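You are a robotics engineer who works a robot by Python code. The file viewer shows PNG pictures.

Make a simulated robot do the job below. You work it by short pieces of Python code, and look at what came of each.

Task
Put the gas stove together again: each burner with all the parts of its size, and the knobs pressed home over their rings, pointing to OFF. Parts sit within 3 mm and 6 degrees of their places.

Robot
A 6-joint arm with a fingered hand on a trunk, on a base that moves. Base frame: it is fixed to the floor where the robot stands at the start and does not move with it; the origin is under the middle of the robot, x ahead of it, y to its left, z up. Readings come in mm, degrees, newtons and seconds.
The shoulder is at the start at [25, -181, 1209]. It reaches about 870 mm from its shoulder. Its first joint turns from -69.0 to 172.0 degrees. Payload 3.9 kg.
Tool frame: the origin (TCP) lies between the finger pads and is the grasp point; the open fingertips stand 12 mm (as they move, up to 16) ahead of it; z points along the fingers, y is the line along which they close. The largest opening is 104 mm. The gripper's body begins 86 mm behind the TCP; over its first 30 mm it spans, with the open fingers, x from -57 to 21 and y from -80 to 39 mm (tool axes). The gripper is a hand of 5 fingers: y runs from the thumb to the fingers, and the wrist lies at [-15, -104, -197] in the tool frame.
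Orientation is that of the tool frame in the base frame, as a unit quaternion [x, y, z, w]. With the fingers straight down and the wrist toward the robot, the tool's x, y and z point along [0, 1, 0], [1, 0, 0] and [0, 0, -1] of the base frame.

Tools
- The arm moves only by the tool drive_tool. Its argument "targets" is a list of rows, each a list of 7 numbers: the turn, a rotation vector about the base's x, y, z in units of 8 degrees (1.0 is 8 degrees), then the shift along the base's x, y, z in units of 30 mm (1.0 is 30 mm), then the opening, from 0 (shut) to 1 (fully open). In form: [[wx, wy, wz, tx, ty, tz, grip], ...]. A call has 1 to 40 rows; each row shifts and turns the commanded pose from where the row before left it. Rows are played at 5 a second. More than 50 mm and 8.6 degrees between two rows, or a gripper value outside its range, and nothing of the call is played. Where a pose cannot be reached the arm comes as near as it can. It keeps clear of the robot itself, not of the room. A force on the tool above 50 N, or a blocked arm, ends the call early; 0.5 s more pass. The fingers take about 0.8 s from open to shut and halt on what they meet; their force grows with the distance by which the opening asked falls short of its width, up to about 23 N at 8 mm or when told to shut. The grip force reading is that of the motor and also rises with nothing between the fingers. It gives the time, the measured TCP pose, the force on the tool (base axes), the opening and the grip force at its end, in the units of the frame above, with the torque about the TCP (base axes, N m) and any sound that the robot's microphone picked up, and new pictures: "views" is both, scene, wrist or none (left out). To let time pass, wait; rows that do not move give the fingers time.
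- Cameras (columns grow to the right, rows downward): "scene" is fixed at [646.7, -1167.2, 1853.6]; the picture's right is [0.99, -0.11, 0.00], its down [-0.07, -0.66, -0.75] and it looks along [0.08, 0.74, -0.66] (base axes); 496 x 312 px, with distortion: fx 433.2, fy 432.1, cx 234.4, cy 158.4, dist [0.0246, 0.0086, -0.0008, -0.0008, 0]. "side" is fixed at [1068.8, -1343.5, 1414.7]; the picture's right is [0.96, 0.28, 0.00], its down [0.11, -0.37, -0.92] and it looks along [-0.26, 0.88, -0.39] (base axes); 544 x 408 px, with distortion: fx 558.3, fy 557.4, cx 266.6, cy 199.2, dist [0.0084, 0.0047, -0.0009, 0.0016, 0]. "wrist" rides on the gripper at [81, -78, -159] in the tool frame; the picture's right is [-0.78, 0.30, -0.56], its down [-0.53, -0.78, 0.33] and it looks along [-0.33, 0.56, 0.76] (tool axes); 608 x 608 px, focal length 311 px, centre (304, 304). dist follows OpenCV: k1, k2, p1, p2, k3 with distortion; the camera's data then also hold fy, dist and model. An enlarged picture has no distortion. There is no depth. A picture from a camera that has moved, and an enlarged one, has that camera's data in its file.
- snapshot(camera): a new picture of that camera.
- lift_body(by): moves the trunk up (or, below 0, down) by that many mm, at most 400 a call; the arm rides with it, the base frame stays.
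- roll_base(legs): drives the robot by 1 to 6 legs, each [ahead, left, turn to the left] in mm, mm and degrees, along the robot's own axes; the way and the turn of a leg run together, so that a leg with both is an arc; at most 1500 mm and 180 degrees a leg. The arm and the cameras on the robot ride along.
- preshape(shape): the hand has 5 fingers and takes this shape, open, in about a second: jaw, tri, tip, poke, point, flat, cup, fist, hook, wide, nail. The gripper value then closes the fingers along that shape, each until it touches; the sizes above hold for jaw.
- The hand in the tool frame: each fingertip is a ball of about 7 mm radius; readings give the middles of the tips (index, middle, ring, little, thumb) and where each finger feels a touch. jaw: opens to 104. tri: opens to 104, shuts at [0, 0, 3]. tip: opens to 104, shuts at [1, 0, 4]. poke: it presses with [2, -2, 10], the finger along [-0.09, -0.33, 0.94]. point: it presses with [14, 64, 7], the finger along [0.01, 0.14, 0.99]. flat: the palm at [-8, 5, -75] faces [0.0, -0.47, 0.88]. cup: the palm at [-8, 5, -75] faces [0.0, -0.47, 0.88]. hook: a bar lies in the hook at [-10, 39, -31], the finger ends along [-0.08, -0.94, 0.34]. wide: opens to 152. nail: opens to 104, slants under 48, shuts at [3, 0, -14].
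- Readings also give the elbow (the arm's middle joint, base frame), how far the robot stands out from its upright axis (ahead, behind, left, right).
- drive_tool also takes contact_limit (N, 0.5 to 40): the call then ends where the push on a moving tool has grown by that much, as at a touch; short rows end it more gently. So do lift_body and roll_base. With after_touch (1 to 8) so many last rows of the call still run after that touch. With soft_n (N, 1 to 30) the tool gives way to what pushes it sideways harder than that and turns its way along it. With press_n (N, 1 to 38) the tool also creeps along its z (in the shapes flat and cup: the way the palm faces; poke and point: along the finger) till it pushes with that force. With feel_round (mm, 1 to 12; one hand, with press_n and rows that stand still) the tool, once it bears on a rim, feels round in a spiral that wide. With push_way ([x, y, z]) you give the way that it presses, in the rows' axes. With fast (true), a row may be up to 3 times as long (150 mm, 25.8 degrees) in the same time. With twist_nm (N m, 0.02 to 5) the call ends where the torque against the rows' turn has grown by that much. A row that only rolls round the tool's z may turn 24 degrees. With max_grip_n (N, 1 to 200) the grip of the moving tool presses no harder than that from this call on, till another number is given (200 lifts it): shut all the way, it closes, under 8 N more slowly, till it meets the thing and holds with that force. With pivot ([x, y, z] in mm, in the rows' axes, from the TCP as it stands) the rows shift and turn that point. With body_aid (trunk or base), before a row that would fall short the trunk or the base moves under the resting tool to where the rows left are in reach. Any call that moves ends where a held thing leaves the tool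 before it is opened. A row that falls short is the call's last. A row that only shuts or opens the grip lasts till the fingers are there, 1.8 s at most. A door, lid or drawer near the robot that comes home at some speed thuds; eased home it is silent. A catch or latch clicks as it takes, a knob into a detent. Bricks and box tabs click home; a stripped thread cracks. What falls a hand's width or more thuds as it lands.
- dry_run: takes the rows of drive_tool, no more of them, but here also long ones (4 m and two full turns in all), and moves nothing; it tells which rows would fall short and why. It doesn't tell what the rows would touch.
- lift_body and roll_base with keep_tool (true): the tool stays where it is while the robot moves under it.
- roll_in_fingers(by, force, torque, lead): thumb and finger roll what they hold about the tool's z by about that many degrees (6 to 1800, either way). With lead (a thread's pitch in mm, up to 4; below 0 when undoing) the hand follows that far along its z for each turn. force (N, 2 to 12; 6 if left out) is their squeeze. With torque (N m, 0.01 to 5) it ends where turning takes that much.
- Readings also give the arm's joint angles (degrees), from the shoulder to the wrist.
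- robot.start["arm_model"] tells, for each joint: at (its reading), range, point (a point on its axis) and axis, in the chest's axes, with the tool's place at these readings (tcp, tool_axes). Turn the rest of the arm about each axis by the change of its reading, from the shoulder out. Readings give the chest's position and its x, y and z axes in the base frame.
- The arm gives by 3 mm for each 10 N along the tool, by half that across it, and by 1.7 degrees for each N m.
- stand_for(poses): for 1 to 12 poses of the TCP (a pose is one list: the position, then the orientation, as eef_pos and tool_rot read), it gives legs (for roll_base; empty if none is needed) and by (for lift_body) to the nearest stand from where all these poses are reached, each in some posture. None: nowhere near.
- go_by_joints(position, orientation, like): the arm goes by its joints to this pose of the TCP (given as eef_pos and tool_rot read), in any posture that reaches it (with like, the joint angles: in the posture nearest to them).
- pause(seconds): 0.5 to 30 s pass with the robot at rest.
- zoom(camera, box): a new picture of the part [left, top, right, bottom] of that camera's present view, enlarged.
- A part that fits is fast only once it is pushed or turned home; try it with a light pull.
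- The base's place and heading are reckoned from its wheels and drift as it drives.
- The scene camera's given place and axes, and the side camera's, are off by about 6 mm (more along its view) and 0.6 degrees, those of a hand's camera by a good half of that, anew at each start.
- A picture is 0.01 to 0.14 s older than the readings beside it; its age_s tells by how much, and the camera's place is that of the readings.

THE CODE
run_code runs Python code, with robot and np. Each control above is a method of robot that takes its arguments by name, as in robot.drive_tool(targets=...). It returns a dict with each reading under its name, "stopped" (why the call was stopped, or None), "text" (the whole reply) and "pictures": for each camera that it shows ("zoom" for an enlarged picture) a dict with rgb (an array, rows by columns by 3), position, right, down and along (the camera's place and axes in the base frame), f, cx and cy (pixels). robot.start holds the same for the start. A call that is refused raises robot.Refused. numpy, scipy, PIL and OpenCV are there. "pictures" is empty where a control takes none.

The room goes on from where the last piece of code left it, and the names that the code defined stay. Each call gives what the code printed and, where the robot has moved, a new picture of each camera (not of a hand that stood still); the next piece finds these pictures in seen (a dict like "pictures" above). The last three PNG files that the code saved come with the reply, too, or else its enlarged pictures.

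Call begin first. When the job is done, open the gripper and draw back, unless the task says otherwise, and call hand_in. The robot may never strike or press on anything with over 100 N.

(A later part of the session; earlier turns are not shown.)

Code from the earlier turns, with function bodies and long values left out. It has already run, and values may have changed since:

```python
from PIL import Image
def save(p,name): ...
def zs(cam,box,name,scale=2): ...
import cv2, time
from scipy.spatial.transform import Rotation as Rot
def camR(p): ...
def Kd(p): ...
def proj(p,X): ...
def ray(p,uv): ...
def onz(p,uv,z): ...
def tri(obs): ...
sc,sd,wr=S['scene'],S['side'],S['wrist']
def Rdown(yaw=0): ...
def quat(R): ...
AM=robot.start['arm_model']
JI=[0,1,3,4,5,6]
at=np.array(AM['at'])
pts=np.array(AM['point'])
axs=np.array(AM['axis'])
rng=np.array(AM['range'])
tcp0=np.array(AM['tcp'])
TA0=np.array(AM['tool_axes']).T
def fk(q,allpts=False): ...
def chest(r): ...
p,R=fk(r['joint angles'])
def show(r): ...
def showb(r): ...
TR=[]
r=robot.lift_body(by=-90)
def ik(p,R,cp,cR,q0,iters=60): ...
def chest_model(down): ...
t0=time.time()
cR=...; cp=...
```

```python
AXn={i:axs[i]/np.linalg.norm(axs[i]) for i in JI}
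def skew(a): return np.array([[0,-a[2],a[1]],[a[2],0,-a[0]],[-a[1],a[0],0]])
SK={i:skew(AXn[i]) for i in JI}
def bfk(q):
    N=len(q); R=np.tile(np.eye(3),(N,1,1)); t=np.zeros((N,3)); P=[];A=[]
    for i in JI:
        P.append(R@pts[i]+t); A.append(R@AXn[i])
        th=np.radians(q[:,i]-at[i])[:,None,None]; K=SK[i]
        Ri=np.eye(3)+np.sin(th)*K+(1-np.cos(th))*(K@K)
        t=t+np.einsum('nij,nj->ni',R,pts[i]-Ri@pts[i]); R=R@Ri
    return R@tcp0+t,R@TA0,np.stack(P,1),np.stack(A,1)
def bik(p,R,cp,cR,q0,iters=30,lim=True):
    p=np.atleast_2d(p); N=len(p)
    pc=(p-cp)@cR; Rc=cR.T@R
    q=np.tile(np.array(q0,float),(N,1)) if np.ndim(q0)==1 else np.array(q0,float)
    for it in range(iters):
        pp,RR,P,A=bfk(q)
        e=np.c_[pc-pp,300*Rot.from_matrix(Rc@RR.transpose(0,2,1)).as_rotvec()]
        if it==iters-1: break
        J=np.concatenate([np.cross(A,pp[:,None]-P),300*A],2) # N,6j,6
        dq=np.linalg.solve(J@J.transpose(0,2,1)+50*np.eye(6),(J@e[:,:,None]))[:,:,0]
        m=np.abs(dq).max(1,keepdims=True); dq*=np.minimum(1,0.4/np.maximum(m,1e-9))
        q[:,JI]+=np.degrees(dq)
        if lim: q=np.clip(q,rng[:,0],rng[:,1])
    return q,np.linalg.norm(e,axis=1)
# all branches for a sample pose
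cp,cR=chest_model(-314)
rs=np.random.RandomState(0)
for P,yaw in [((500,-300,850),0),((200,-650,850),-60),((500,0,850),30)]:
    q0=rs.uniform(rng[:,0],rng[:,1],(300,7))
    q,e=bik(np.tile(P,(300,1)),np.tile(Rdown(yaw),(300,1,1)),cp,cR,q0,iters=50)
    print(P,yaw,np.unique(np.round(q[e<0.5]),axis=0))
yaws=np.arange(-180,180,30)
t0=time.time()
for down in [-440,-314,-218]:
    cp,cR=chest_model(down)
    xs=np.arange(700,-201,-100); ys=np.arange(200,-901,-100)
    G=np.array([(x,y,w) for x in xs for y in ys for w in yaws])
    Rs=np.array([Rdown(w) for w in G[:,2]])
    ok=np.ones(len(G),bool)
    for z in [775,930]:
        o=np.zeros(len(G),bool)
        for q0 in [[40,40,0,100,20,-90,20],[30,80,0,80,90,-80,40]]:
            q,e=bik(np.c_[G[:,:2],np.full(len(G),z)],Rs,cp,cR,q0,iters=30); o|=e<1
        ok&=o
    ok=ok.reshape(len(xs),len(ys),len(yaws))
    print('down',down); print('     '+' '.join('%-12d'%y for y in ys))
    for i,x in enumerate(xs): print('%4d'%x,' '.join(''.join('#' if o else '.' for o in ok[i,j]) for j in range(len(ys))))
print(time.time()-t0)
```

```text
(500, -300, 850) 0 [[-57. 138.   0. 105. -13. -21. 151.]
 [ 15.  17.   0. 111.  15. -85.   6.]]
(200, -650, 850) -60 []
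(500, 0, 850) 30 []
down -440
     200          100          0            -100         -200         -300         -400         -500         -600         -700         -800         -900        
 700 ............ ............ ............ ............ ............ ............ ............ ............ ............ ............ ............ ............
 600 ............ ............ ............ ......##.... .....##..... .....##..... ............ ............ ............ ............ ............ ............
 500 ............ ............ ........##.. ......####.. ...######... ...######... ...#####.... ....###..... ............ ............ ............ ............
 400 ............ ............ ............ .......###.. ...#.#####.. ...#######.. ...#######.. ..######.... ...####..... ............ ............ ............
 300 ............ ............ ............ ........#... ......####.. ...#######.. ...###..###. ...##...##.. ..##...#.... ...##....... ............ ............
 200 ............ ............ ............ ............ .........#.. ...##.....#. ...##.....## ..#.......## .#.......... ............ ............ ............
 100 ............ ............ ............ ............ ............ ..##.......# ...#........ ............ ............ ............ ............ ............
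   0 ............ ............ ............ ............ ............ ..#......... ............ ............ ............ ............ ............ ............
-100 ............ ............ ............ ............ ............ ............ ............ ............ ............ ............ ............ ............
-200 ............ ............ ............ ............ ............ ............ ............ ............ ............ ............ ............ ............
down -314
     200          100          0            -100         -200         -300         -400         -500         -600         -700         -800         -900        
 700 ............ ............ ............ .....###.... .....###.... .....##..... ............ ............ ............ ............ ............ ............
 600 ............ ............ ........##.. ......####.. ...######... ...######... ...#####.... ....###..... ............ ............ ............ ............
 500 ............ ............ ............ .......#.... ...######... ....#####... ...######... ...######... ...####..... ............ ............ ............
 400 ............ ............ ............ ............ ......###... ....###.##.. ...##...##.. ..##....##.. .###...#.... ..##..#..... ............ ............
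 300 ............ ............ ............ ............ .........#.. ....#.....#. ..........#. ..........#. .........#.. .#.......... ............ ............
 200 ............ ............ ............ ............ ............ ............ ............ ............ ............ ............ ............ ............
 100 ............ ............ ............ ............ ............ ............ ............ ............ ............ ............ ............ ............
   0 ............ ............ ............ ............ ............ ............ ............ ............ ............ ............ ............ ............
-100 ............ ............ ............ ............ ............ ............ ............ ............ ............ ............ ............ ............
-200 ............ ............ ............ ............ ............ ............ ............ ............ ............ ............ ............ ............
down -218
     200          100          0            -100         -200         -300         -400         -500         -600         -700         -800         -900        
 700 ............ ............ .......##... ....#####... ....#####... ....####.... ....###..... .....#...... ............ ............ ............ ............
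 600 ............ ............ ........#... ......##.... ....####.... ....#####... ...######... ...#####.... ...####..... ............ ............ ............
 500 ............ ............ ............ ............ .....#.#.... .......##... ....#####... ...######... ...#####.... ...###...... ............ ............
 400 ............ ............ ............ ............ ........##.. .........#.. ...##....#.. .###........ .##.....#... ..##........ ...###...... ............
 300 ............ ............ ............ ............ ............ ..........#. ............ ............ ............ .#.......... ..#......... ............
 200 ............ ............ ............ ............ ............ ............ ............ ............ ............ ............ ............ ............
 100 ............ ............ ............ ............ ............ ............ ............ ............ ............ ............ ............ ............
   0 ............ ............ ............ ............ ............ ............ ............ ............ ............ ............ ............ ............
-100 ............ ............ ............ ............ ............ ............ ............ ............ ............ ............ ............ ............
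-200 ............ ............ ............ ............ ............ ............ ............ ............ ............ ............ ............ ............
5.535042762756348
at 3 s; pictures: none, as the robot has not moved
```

```python
def rmap(down,seeds,zs=(775,930),xs=np.arange(800,-101,-100),ys=np.arange(200,-901,-100)):
    cp,cR=chest_model(down)
    G=np.array([(x,y,w) for x in xs for y in ys for w in yaws])
    Rs=np.array([Rdown(w) for w in G[:,2]])
    ok=np.ones(len(G),bool)
    for z in zs:
        o=np.zeros(len(G),bool)
        for q0 in seeds:
            q,e=bik(np.c_[G[:,:2],np.full(len(G),z)],Rs,cp,cR,q0,iters=35); o|=(e<1)&(q[:,1]>85)
        ok&=o
    ok=ok.reshape(len(xs),len(ys),len(yaws))
    print('down',down); print('     '+' '.join('%-12d'%y for y in ys))
    for i,x in enumerate(xs): print('%4d'%x,' '.join(''.join('#' if o else '.' for o in ok[i,j]) for j in range(len(ys))))
seedsB=[[-50,130,0,100,-13,-21,150],[-50,130,0,100,-13,-21,-100],[-50,130,0,100,-13,-21,20],[-30,110,0,80,90,-60,60],[-30,110,0,80,-90,60,-60],[-30,110,0,80,90,-60,-60]]
for down in [-314,-218,-120,-20]: rmap(down,seedsB)
```

```text
down -314
     200          100          0            -100         -200         -300         -400         -500         -600         -700         -800         -900        
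 800 ............ ............ ............ ............ ............ ............ ............ ............ ............ ............ ............ ............
 700 ............ ............ ............ ............ ............ ............ ............ ............ ............ ............ ............ ............
 600 ............ ............ ............ ............ ............ ............ ............ ............ ............ ............ ............ ............
 500 ............ ............ ............ ............ ............ ............ ............ ............ ............ ............ ............ ............
 400 ............ ............ ............ ............ ............ ........#... ............ ....#....... ............ ............ ............ ............
 300 ............ ............ ............ ............ .........#.. ............ ............ ............ ............ ............ ............ ............
 200 ............ ............ ............ ............ ............ ............ ............ ............ ............ ............ ............ ............
 100 ............ ............ ............ ............ ............ ............ ............ ............ ............ ............ ............ ............
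   0 ............ ............ ............ ............ ............ ............ ............ ............ ............ ............ ............ ............
-100 ............ ............ ............ ............ ............ ............ ............ ............ ............ ............ ............ ............
down -218
     200          100          0            -100         -200         -300         -400         -500         -600         -700         -800         -900        
 800 ............ ............ ............ ............ ............ ............ ............ ............ ............ ............ ............ ............
 700 ............ ............ ............ ............ ............ ............ ............ ............ ............ ............ ............ ............
 600 ............ ............ ............ ............ ............ ............ .....#.#.... ....##...... ....#....... ............ ............ ............
 500 ............ ............ ............ ............ ............ .....##.##.. ....######.. ...######... ..#####..... ....##...... ............ ............
 400 ............ ............ ............ ............ .......#.#.. .........### ##.##....### ####.....### .###........ ..##........ ....#....... ............
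 300 ............ ............ ............ ............ .........##. #.........## ###........# ##.........# #........### .#.......... ..#......... ............
 200 ............ ............ ............ ............ ...........# #........... ............ ............ ............ ............ ............ ............
 100 ............ ............ ............ ............ ............ ............ ............ ............ ............ ............ ............ ............
   0 ............ ............ ............ ............ ............ ............ ............ ............ ............ ............ ............ ............
-100 ............ ............ ............ ............ ............ ............ ............ ............ ............ ............ ............ ............
down -120
     200          100          0            -100         -200         -300         -400         -500         -600         -700         -800         -900        
 800 ............ ............ ............ ............ ............ ............ ............ ............ ............ ............ ............ ............
 700 ............ ............ ............ ............ ............ ............ .......#.... ............ ............ ............ ............ ............
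 600 ............ ............ ............ ............ ............ ........#... .....#..##.. ....###..... ...###...... ............ ............ ............
 500 ............ ............ ............ ............ ............ ......##.##. ....####.### .#####.#.#.. .#####...... ..####...... ............ ............
 400 ............ ............ ............ ............ .........##. .........### #####....### ####.....### ###.....#... .##......... ...#.#...... ............
 300 ............ ............ ............ ............ ..........## #..........# ##.........# ............ ............ ##.......... .##......... ............
 200 ............ ............ ............ ............ ...........# ............ ............ ............ ............ ............ ............ ............
 100 ............ ............ ............ ............ ............ ............ ............ ............ ............ ............ ............ ............
   0 ............ ............ ............ ............ ............ ............ ............ ............ ............ ............ ............ ............
-100 ............ ............ ............ ............ ............ ............ ............ ............ ............ ............ ............ ............
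down -20
     200          100          0            -100         -200         -300         -400         -500         -600         -700         -800         -900        
 800 ............ ............ ............ ............ ............ ............ ............ ............ ............ ............ ............ ............
 700 ............ ............ ............ ............ ............ ............ ............ ............ ............ ............ ............ ............
 600 ............ ............ ............ ............ ............ ............ .....#...... ....###..... ...###...... ............ ............ ............
 500 ............ ............ ............ ............ ............ ......#..##. .....#...#.. ..###....... ..###....... ...###...... ............ ............
 400 ............ ............ ............ ............ .........#.. .........### .#.#......#. .#.......#.. .##......... .##......... ...#........ ............
 300 ............ ............ ............ ............ ..........#. #..........# ............ ............ ............ ............ ............ ............
 200 ............ ............ ............ ............ ...........# ............ ............ ............ ............ ............ ............ ............
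 100 ............ ............ ............ ............ ............ ............ ............ ............ ............ ............ ............ ............
   0 ............ ............ ............ ............ ............ ............ ............ ............ ............ ............ ............ ............
-100 ............ ............ ............ ............ ............ ............ ............ ............ ............ ............ ............ ............
at 3 s; pictures: none, as the robot has not moved
```

```python
a=zs('side',[60,180,260,408],'z0.png',1)
b=zs('scene',[0,120,220,312],'z1.png',1)
c=zs('wrist',[0,260,348,608],'z2.png',1)
print('floor side',onz(sd,[(140,305),(150,290),(165,283)],0))
print('floor scene',onz(sc,[(90,197),(140,190),(112,196)],0))
print('floor wrist0',onz(wr,[(400,450),(400,600),(210,432),(310,425),(100,395),(0,365)],0))
```

```text
floor side [[-80.98 528.65   0.  ]
 [-96.57 654.39   0.  ]
 [-56.8  731.27   0.  ]]
floor scene [[ -3.36 665.93   0.  ]
 [282.97 692.09   0.  ]
 [122.98 660.15   0.  ]]
floor wrist0 [[  862.87 -1590.88     0.  ]
 [  277.32 -1698.93     0.  ]
 [  567.54  -609.66     0.  ]
 [  759.9  -1016.       0.  ]
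 [  533.21  -224.93     0.  ]
 [  500.39    42.09     0.  ]]
at 3 s; pictures: z0.png, z1.png, z2.png
```

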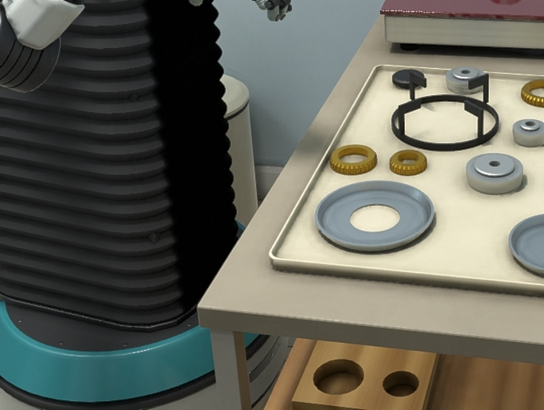

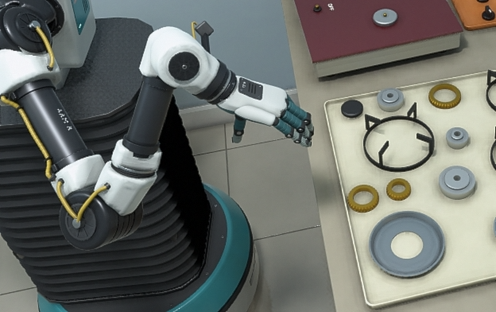

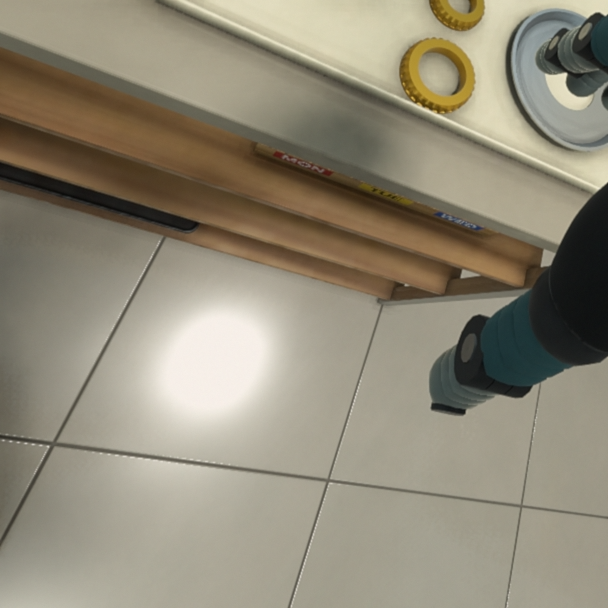

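```python
ST={'r':r,'grip':1.0}
def upd(r):
    ST['r']=r
    if 'chest position' in r: CH.append((r['trunk travel left (down, up)'][0],r['robot x, y, heading'],r['chest position'],r['chest axes']))
    return r
CH=[]
def pose(r=None):
    r=r or ST['r']; return np.array(r['eef_pos'],float),Rot.from_quat(r['tool_rot']).as_matrix()
def rows_to(p0,R0,p,R,g0,g1,step=40,astep=7,nmin=1):
    d=np.array(p,float)-p0; w=np.degrees(Rot.from_matrix(R@R0.T).as_rotvec())
    n=max(nmin,int(np.ceil(np.linalg.norm(d)/step)),int(np.ceil(np.linalg.norm(w)/astep)))
    return [list(w/n/8)+list(d/n/30)+[float(g0+(g1-g0)*(i+1)/n)] for i in range(n)]
def play(rows,**kw):
    for i in range(0,len(rows),40):
        r=upd(robot.drive_tool(targets=[[float(v) for v in x] for x in rows[i:i+40]],**kw))
        ST['grip']=rows[min(i+39,len(rows)-1)][6]
        if r['stopped']: break
    return r
def extra(r):
    keys=('time_s','eef_pos','tool_rot','wrist_force','moment','finger_gap','grasp_force','shape','fingertips','joint angles','elbow','trunk travel','robot x, y','stands out','chest ')
    return [l for l in r['text'].split('\n') if l and not l.startswith(keys)]
def show(r=None):
    r=r or ST['r']
    R=pose(r)[1]; yaw=np.degrees(np.arctan2(R[1,1],R[0,1])); tilt=np.degrees(np.arccos(np.clip(-R[2,2],-1,1)))
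    print('t',r['time_s'],'pos',r['eef_pos'],'yaw %.1f tilt %.1f'%(yaw,tilt),'F',r['wrist_force'],'M',r['moment'],'gap',r['finger_gap'],'gf',r['grasp_force'],'stop',r['stopped'],extra(r))
def mv(p,R=None,grip=None,step=40,astep=7,nmin=1,**kw):
    p0,R0=pose(); R=R0 if R is None else R; g=ST['grip'] if grip is None else grip
    return play(rows_to(p0,R0,p,R,ST['grip'],g,step,astep,nmin),**kw)
def base_to(x,y,h,**kw):
    bx,by,bh=ST['r']['robot x, y, heading']; c,s=np.cos(np.radians(bh)),np.sin(np.radians(bh))
    dx,dy=x-bx,y-by; legs=[]
    if np.hypot(dx,dy)>5: legs.append([float(c*dx+s*dy),float(-s*dx+c*dy),0.])
    if abs(h-bh)>0.8: legs.append([0.,0.,float(h-bh)])
    if not legs: return ST['r']
    return upd(robot.roll_base(legs=legs,**kw))
r=base_to(160,-150,30); show(r); showb(r)
```

```text
t 5.9 pos [734.0, -199.2, 975.2] yaw 29.8 tilt 0.6 F [0.6, 0.1, 0.3] M [0.01, 0.04, -0.01] gap 103.8 gf 0.1 stop None []
J [39.0, 44.6, 0.0, 131.7, 49.0, -112.0, 30.4] elbow [531.3, -410.3, 919.6] trunk [-218.0, 239.0] base [156.9, -149.1, 29.7] out [550.0, 300.0, 285.0, 496.0] chest [169.7, -145.9, 1112.4] [[0.8588, 0.4898, -0.1505], [-0.4949, 0.8689, 0.0034], [0.1324, 0.0716, 0.9886]]
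at 6 s; pictures: scene, wrist, side
```

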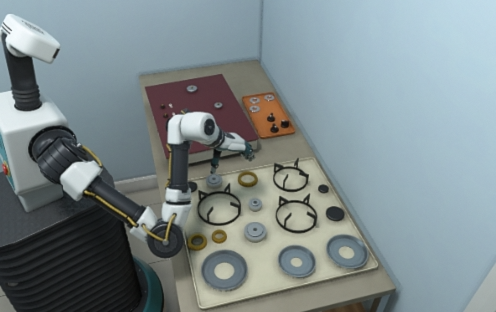

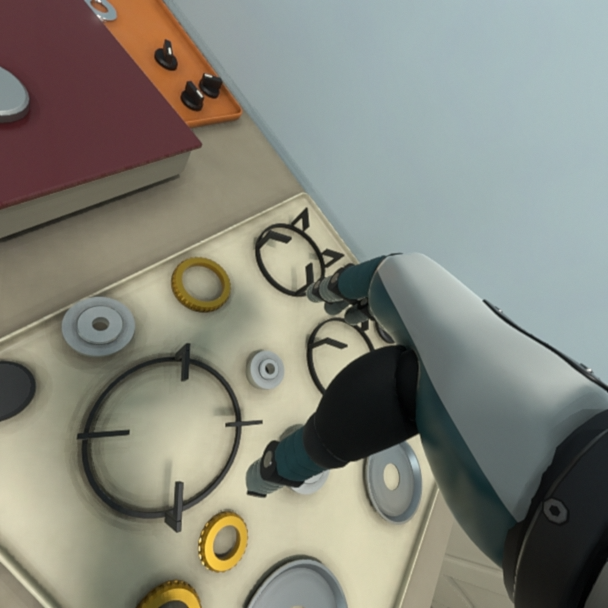

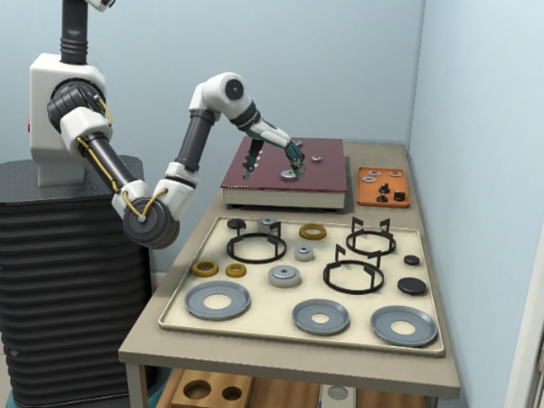

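```python
U=np.array([np.cos(np.radians(8)),np.sin(np.radians(8))]); V=np.array([-U[1],U[0]])
# world <- odometry correction (x,y,theta)
W={'t':np.zeros(2),'a':0.0}
def rot2(a): a=np.radians(a); return np.array([[np.cos(a),-np.sin(a)],[np.sin(a),np.cos(a)]])
def o2w(P):
    P=np.array(P,float); Q=P.copy(); Q[...,:2]=P[...,:2]@rot2(W['a']).T+W['t']; return Q
def w2o(P):
    P=np.array(P,float); Q=P.copy(); Q[...,:2]=(P[...,:2]-W['t'])@rot2(W['a']); return Q
STV={'c':np.array([655.,273.]),'a':11.5,'h':np.array([172.,247.]),'z':862.}
def boxdist(P,c,a,h,z):
    l=np.abs((P[...,:2]-c)@rot2(a))-h
    d=np.concatenate([l,(P[...,2]-z)[...,None]],-1)
    return np.linalg.norm(np.maximum(d,0),axis=-1)+np.minimum(d.max(-1),0)
def envdist(P,tray_z=830):
    d1=boxdist(P,U*779+V*(-28),8,np.array([299,669.]),765)
    d2=boxdist(P,np.array([846.,-267]),8,np.array([270,252.]),tray_z)
    d3=boxdist(P,STV['c'],STV['a'],STV['h'],STV['z'])
    d4=1085-P[...,:2]@U
    return np.minimum(np.minimum(d1,d2),np.minimum(d3,d4))
def arm_spheres(q,cp,cR):
    pp,RR,P,A=bfk(np.atleast_2d(q))
    sh,el,j5,j6,j7=P[:,1],P[:,2],P[:,3],P[:,4],P[:,5]
    elc=el-A[:,2]*np.sum((el-j5)*A[:,2],1,keepdims=True)
    j5e=j6-A[:,4]*np.sum((j6-j5)*A[:,4],1,keepdims=True)
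    cam=pp+RR@np.array([81,-78,-159.])
    S_=np.stack([el,elc,(sh+el)/2,(sh+3*el)/4,j5,(j5+j5e)/2,j5e,j6,j7,cam],1)
    return S_@cR.T+cp,np.array([62,62,50,50,55,45,55,55,48,30.])
def margin(q):
    q=np.atleast_2d(q); return np.minimum(q-rng[:,0],rng[:,1]-q)[:,JI].min(1)
def check(ps,Rs,r=None,verbose=False):
    r=r or ST['r']; cp,cR=chest(r); p0,R0=pose(r); q=np.array(r['joint angles']); out=[]
    for p,R in zip(ps,Rs):
        n=max(1,int(np.linalg.norm(np.array(p)-p0)/40),int(np.degrees(Rot.from_matrix(R@R0.T).magnitude())/8))
        w=Rot.from_matrix(R@R0.T).as_rotvec(); E=0;M=99;C=999
        for k in range(1,n+1):
            pk=p0+(np.array(p)-p0)*k/n; Rk=Rot.from_rotvec(w*k/n).as_matrix()@R0
            qq,e=bik(pk[None],Rk[None],cp,cR,q,iters=14); q=qq[0]
            Sx,rad=arm_spheres(q,cp,cR)
            E=max(E,e[0]); M=min(M,margin(q)[0]); C=min(C,(envdist(o2w(Sx))-rad).min())
        out.append((E,M,C,q.copy())); p0,R0=np.array(p,float),R
        if verbose: print(np.round(p),'err %.1f margin %.0f clear %.0f'%(E,M,C),np.round(q))
    return out
def Rt(yaw,pitch=0,roll=0):
    # pitch>0: fingers lean toward tool +y (away from wrist); roll>0: toward tool +x
    return Rdown(yaw)@Rot.from_euler('x',-pitch,degrees=True).as_matrix()@Rot.from_euler('y',roll,degrees=True).as_matrix()
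def hires(n=3,cam='wrist'):
    s=608//n if 608%n==0 else None
    edges=np.linspace(0,608,n+1); out=np.zeros((608*n,608*n,3),np.uint8)
    for i in range(n):
        for j in range(n):
            p=robot.zoom(camera=cam,box=[float(edges[j]),float(edges[i]),float(edges[j+1]),float(edges[i+1])])['pictures']['zoom']
            if i==0 and j==0: P0=dict(p)
            dx=P0['cx']-608*j-p['cx']; dy=P0['cy']-608*i-p['cy']
            if abs(dx)>0.3 or abs(dy)>0.3 or abs(p['f']-P0['f'])>0.3: print('tile off',i,j,dx,dy,p['f'])
            out[608*i:608*(i+1),608*j:608*(j+1)]=p['rgb']
    P0['rgb']=out; P0['r']=ST['r']; return P0
def savei(a,name,w=None):
    im=Image.fromarray(a)
    if w: im=im.resize((w,int(w*im.height/im.width)),Image.LANCZOS)
    im.save(name)
t0=time.time(); h=hires(4); print(time.time()-t0,{k:v for k,v in h.items() if k not in('rgb','r')})
VIEWS=[h]
savei(h['rgb'],'z0.png',900)
cands=[((850,-200,930),Rt(20)),((860,-330,930),Rt(0)),((800,-450,930),Rt(-20)),((800,-480,930),Rt(-50)),((850,-300,930),Rt(-30)),((870,-150,930),Rt(50)),((820,0,950),Rt(60)),((720,50,960),Rt(80))]
o=check([c[0] for c in cands],[c[1] for c in cands],verbose=True)
```

```text
9.836470603942871 {'position': array([ 625. , -168.8, 1132.5]), 'right': array([ 0.64, -0.53,  0.55]), 'down': array([-0.41, -0.85, -0.34]), 'along': array([ 0.65, -0.01, -0.76]), 'f': 1245.6, 'cx': 1216.0, 'cy': 1216.0, 'age_s': 0.073}
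[ 850 -200  930] err 0.0 margin 4 clear 17 [  48.   29.    0.  103.   24. -104.   12.]
[ 860 -330  930] err 0.0 margin 12 clear 27 [ 36.  53.   0. 104.  35. -96.  34.]
[ 800 -450  930] err 119.0 margin 1 clear 104 [  30.   61.    0.  113.   45. -114.   59.]
[ 800 -480  930] err 106.9 margin 0 clear 104 [  12.   83.    0.  113.   53. -102.   96.]
[ 850 -300  930] err 4.8 margin 0 clear 17 [  47.   30.    0.   98.   -3. -113.   44.]
[ 870 -150  930] err 0.0 margin 4 clear 16 [  57.   26.    0.   89.   39. -102.  -14.]
[820   0 950] err 0.0 margin 8 clear 39 [  64.    4.    0.   86.   22. -107.  -20.]
[720  50 960] err 35.8 margin 0 clear 43 [  60.   -7.    0.   98.   25. -115.  -27.]
at 6 s; pictures: z0.png
```

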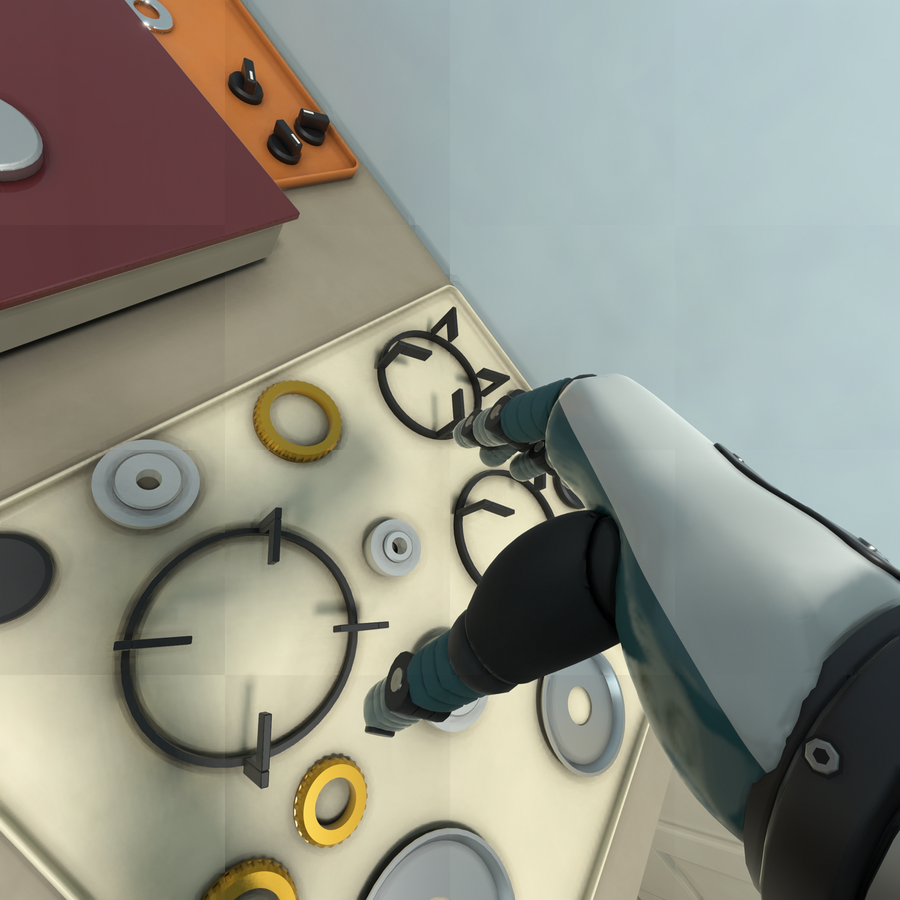

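```python
r=upd(robot.lift_body(by=60)); show(); showb(r)
cands=[((800,-200,930),Rt(20)),((830,-330,900),Rt(0)),((780,-450,900),Rt(-10,5)),((720,-480,900),Rt(-35,10)),((820,-330,920),Rt(-25,10)),((850,-200,930),Rt(60,10)),((800,-20,950),Rt(60)),((720,40,960),Rt(80,10))]
o=check([c[0] for c in cands],[c[1] for c in cands],verbose=True)
Image.new('RGB',(8,8)).save('n.png')
```

```text
t 7.3 pos [732.7, -199.4, 1032.9] yaw 29.8 tilt 0.7 F [0.1, 0.3, -0.1] M [-0.01, 0.02, 0.03] gap 103.8 gf 0.1 stop None []
J [37.8, 38.0, 0.0, 127.6, 42.9, -114.6, 24.7] elbow [524.0, -382.2, 968.8] trunk [-278.0, 179.0] base [156.8, -149.1, 29.6] out [551.0, 300.0, 285.0, 465.0] chest [155.3, -155.3, 1173.4] [[0.8659, 0.4927, -0.0863], [-0.4943, 0.8693, 0.0033], [0.0766, 0.0398, 0.9963]]
[ 800 -200  930] err 0.0 margin 5 clear 69 [ 32.  27.   0. 110.  22. -99.  16.]
[ 830 -330  900] err 0.0 margin 20 clear 86 [ 18.  50.   0. 106.  30. -84.  39.]
[ 780 -450  900] err 179.9 margin 21 clear 145 [ -9.  83.   0. 123.  52. -66.  67.]
[ 720 -480  900] err 234.2 margin 0 clear 145 [  -7.   60.    0.  137.   40. -115.   94.]
[ 820 -330  920] err 134.4 margin 12 clear 74 [ 21.  35.   0. 109.  -2. -97.  52.]
[ 850 -200  930] err 0.0 margin 22 clear 80 [ 36.  42.   0.  93.  63. -81. -23.]
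[800 -20 950] err 0.0 margin 13 clear 70 [  51.    5.    0.   89.   23. -102.  -21.]
[720  40 960] err 0.0 margin 10 clear 71 [  45.   -1.    0.  102.   35. -105.  -29.]
at 7 s; pictures: scene, wrist, side, n.png
```

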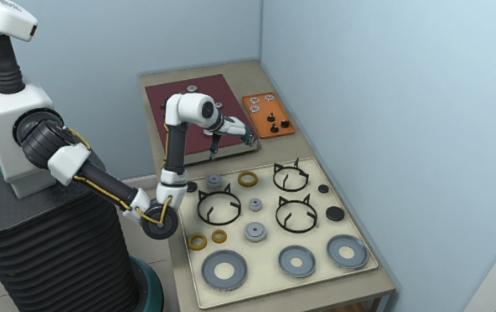

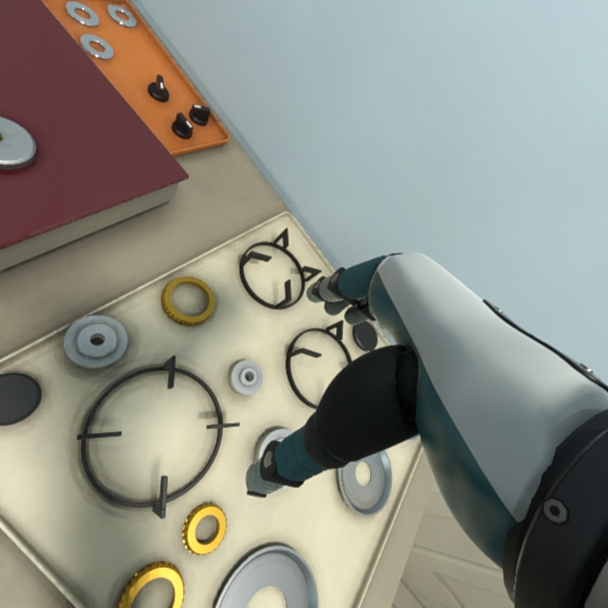

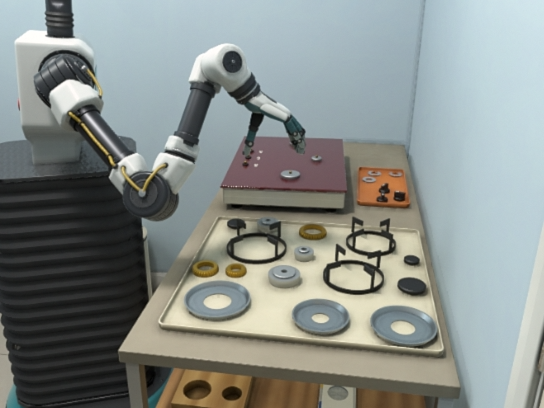

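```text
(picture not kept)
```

```python
def go(p,R=None,minclear=15,**kw):
    R=pose()[1] if R is None else R
    E,M,C,q=check([p],[R])[0]
    if E>2 or C<minclear: raise RuntimeError('path bad err %.1f margin %.0f clear %.0f'%(E,M,C))
    return mv(p,R,**kw)
cands=[((800,-200,930),Rt(20)),((830,-330,900),Rt(0)),((840,-400,920),Rt(-15,8)),((850,-300,920),Rt(-25,12)),((850,-200,930),Rt(60,10)),((800,-20,950),Rt(60)),((720,40,960),Rt(80,10)),((720,-60,940),Rt(30,10))]
o=check([c[0] for c in cands],[c[1] for c in cands],verbose=True)
for p,R in cands:
    try:
        go(p,R); show(); robot.pause(seconds=0.5); VIEWS.append(hires(4))
    except RuntimeError as e: print(p,e)
def sheet(ims,name,w=500,cols=3):
    rows=(len(ims)+cols-1)//cols; S_=Image.new('RGB',(w*cols,w*rows))
    for i,a in enumerate(ims): S_.paste(Image.fromarray(a).resize((w,w),Image.LANCZOS),((i%cols)*w,(i//cols)*w))
    S_.save(name)
sheet([v['rgb'] for v in VIEWS],'z0.png')
```

```text
[ 800 -200  930] err 0.0 margin 5 clear 69 [ 32.  27.   0. 110.  22. -99.  16.]
[ 830 -330  900] err 0.0 margin 20 clear 86 [ 18.  50.   0. 106.  30. -84.  39.]
[ 840 -400  920] err 0.0 margin 35 clear 138 [  1.  70.   0. 109.  29. -72.  68.]
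[ 850 -300  920] err 0.0 margin 22 clear 60 [ 29.  26.   0. 100. -12. -93.  46.]
[ 850 -200  930] err 0.0 margin 25 clear 63 [ 36.  42.   0.  93.  63. -81. -23.]
[800 -20 950] err 0.0 margin 13 clear 70 [  51.    5.    0.   89.   23. -102.  -21.]
[720  40 960] err 0.0 margin 10 clear 71 [  45.   -1.    0.  102.   35. -105.  -29.]
[720 -60 940] err 0.0 margin 11 clear 70 [ 30.  -8.   0. 120.  -7. -98.  -4.]
t 8.6 pos [798.4, -198.9, 930.8] yaw 19.7 tilt 0.4 F [-0.9, -0.2, 0.2] M [-0.01, -0.03, 0.01] gap 103.8 gf 0.1 stop None ["joints allow a turn about the tool's z of: [70.0, -80.0]"]
t 11.1 pos [832.8, -328.5, 901.7] yaw 0.5 tilt 0.4 F [0.1, 0.1, -0.4] M [-0.03, 0.02, 0.02] gap 103.8 gf 0.1 stop None ["joints allow a turn about the tool's z of: [70.0, -100.0]"]
t 12.7 pos [836.6, -400.1, 919.8] yaw -15.5 tilt 8.4 F [0.0, 0.3, -0.1] M [0.02, 0.01, 0.01] gap 103.8 gf 0.1 stop None ["joints allow a turn about the tool's z of: [0.0, 0.0]"]
t 15.3 pos [852.9, -301.2, 921.5] yaw -25.0 tilt 11.8 F [0.1, -0.7, 0.6] M [0.0, -0.02, 0.0] gap 103.8 gf 0.0 stop None ["joints allow a turn about the tool's z of: [60.0, -130.0]"]
t 19.7 pos [850.5, -200.8, 927.9] yaw 60.2 tilt 10.2 F [-0.1, -0.9, -0.2] M [-0.03, 0.0, -0.01] gap 103.8 gf 0.0 stop None ["joints allow a turn about the tool's z of: [130.0, -60.0]"]
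t 21.7 pos [800.8, -17.4, 953.5] yaw 60.0 tilt 0.3 F [0.1, 0.2, 0.0] M [-0.01, 0.01, 0.01] gap 103.8 gf 0.0 stop None ["joints allow a turn about the tool's z of: [120.0, -50.0]"]
t 23.4 pos [718.6, 37.4, 956.1] yaw 80.0 tilt 10.4 F [-0.3, -0.2, 0.5] M [-0.02, -0.01, 0.03] gap 103.8 gf 0.0 stop None ["joints allow a turn about the tool's z of: [40.0, -30.0]"]
t 26.0 pos [719.6, -61.0, 940.8] yaw 29.9 tilt 9.9 F [-0.2, 0.5, 0.3] M [-0.01, 0.03, 0.0] gap 103.8 gf 0.0 stop None ["joints allow a turn about the tool's z of: [10.0, -80.0]"]
at 27 s; pictures: scene, wrist, side, z0.png
```

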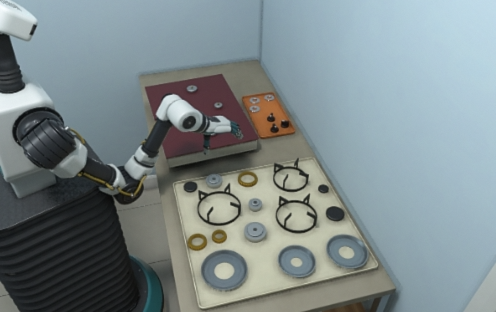

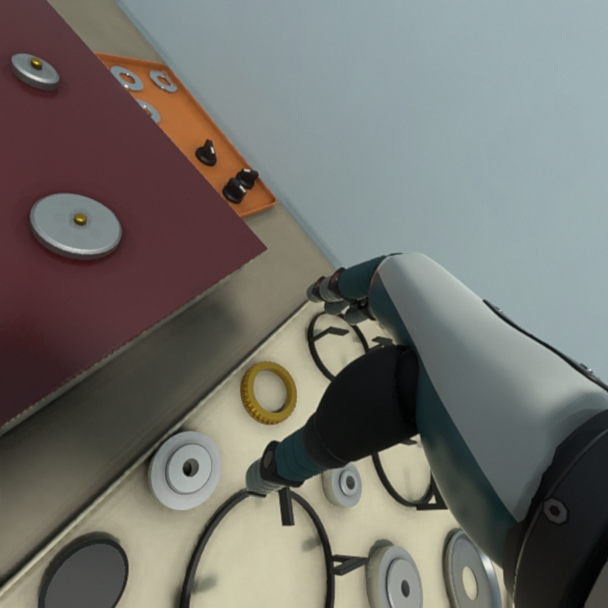

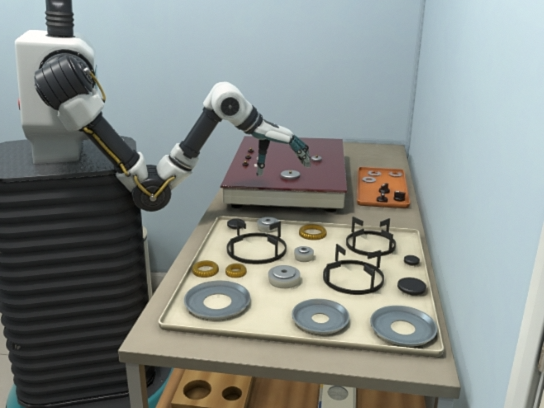

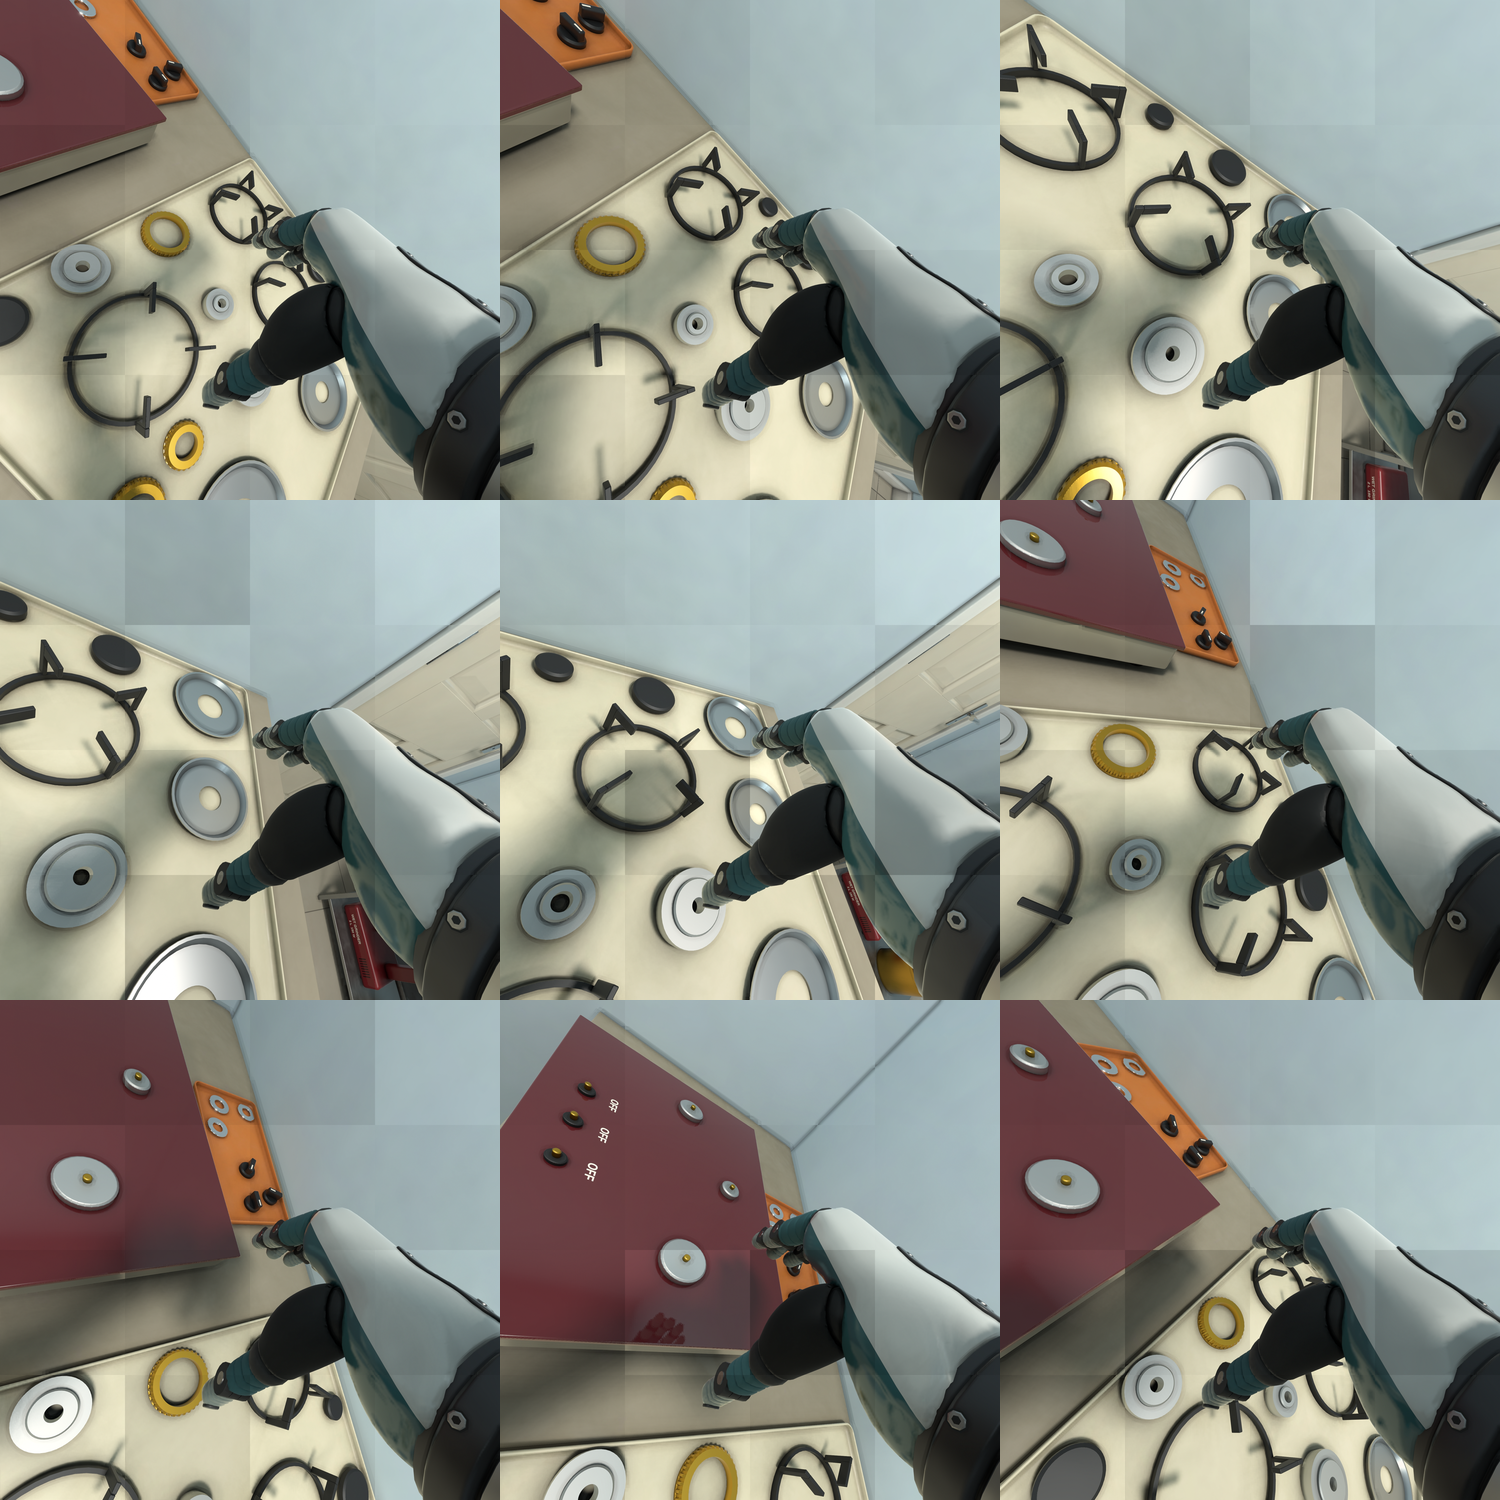

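```python
def sample(p,uv,img=None):
    img=p['rgb'] if img is None else img
    return cv2.remap(img,(uv[...,0]-0.5).astype(np.float32),(uv[...,1]-0.5).astype(np.float32),cv2.INTER_LINEAR,borderValue=0)
def rect(p,c,half=50,n=300):
    g=(np.arange(n)+0.5)/n*2*half-half
    X=np.stack([c[0]+g[None,:]+0*g[:,None],c[1]-g[:,None]+0*g[None,:],np.full((n,n),c[2])],-1)
    uv=proj(p,X.reshape(-1,3)).reshape(n,n,2)
    bad=((X-p['position'])@p['along'])<10; uv[bad]=-10
    return sample(p,uv)
def cross(a,half,step=10):
    a=a.copy(); n=a.shape[0]
    cv2.line(a,(n//2,0),(n//2,n),(255,0,0),1); cv2.line(a,(0,n//2),(n,n//2),(255,0,0),1)
    for k in np.arange(-(half//step)*step,half,step):
        x=int(n/2+k/half*n/2); cv2.line(a,(x,n//2-3),(x,n//2+3),(255,0,0),1); cv2.line(a,(n//2-3,x),(n//2+3,x),(255,0,0),1)
    return a
objs={'bodyM':(692,-71,792),'bodyL':(802,-318,792),'bodyS':(820,-203,792),'crownL':(805,-70,780),'hubL':(700,136,850),'bowlS':(908,-438,768)}
rows=[np.hstack([cross(rect(v,c,50,170),50) for v in VIEWS]) for c in objs.values()]
savei(np.vstack(rows),'z0.png')
```

```text
at 27 s; pictures: z0.png
```

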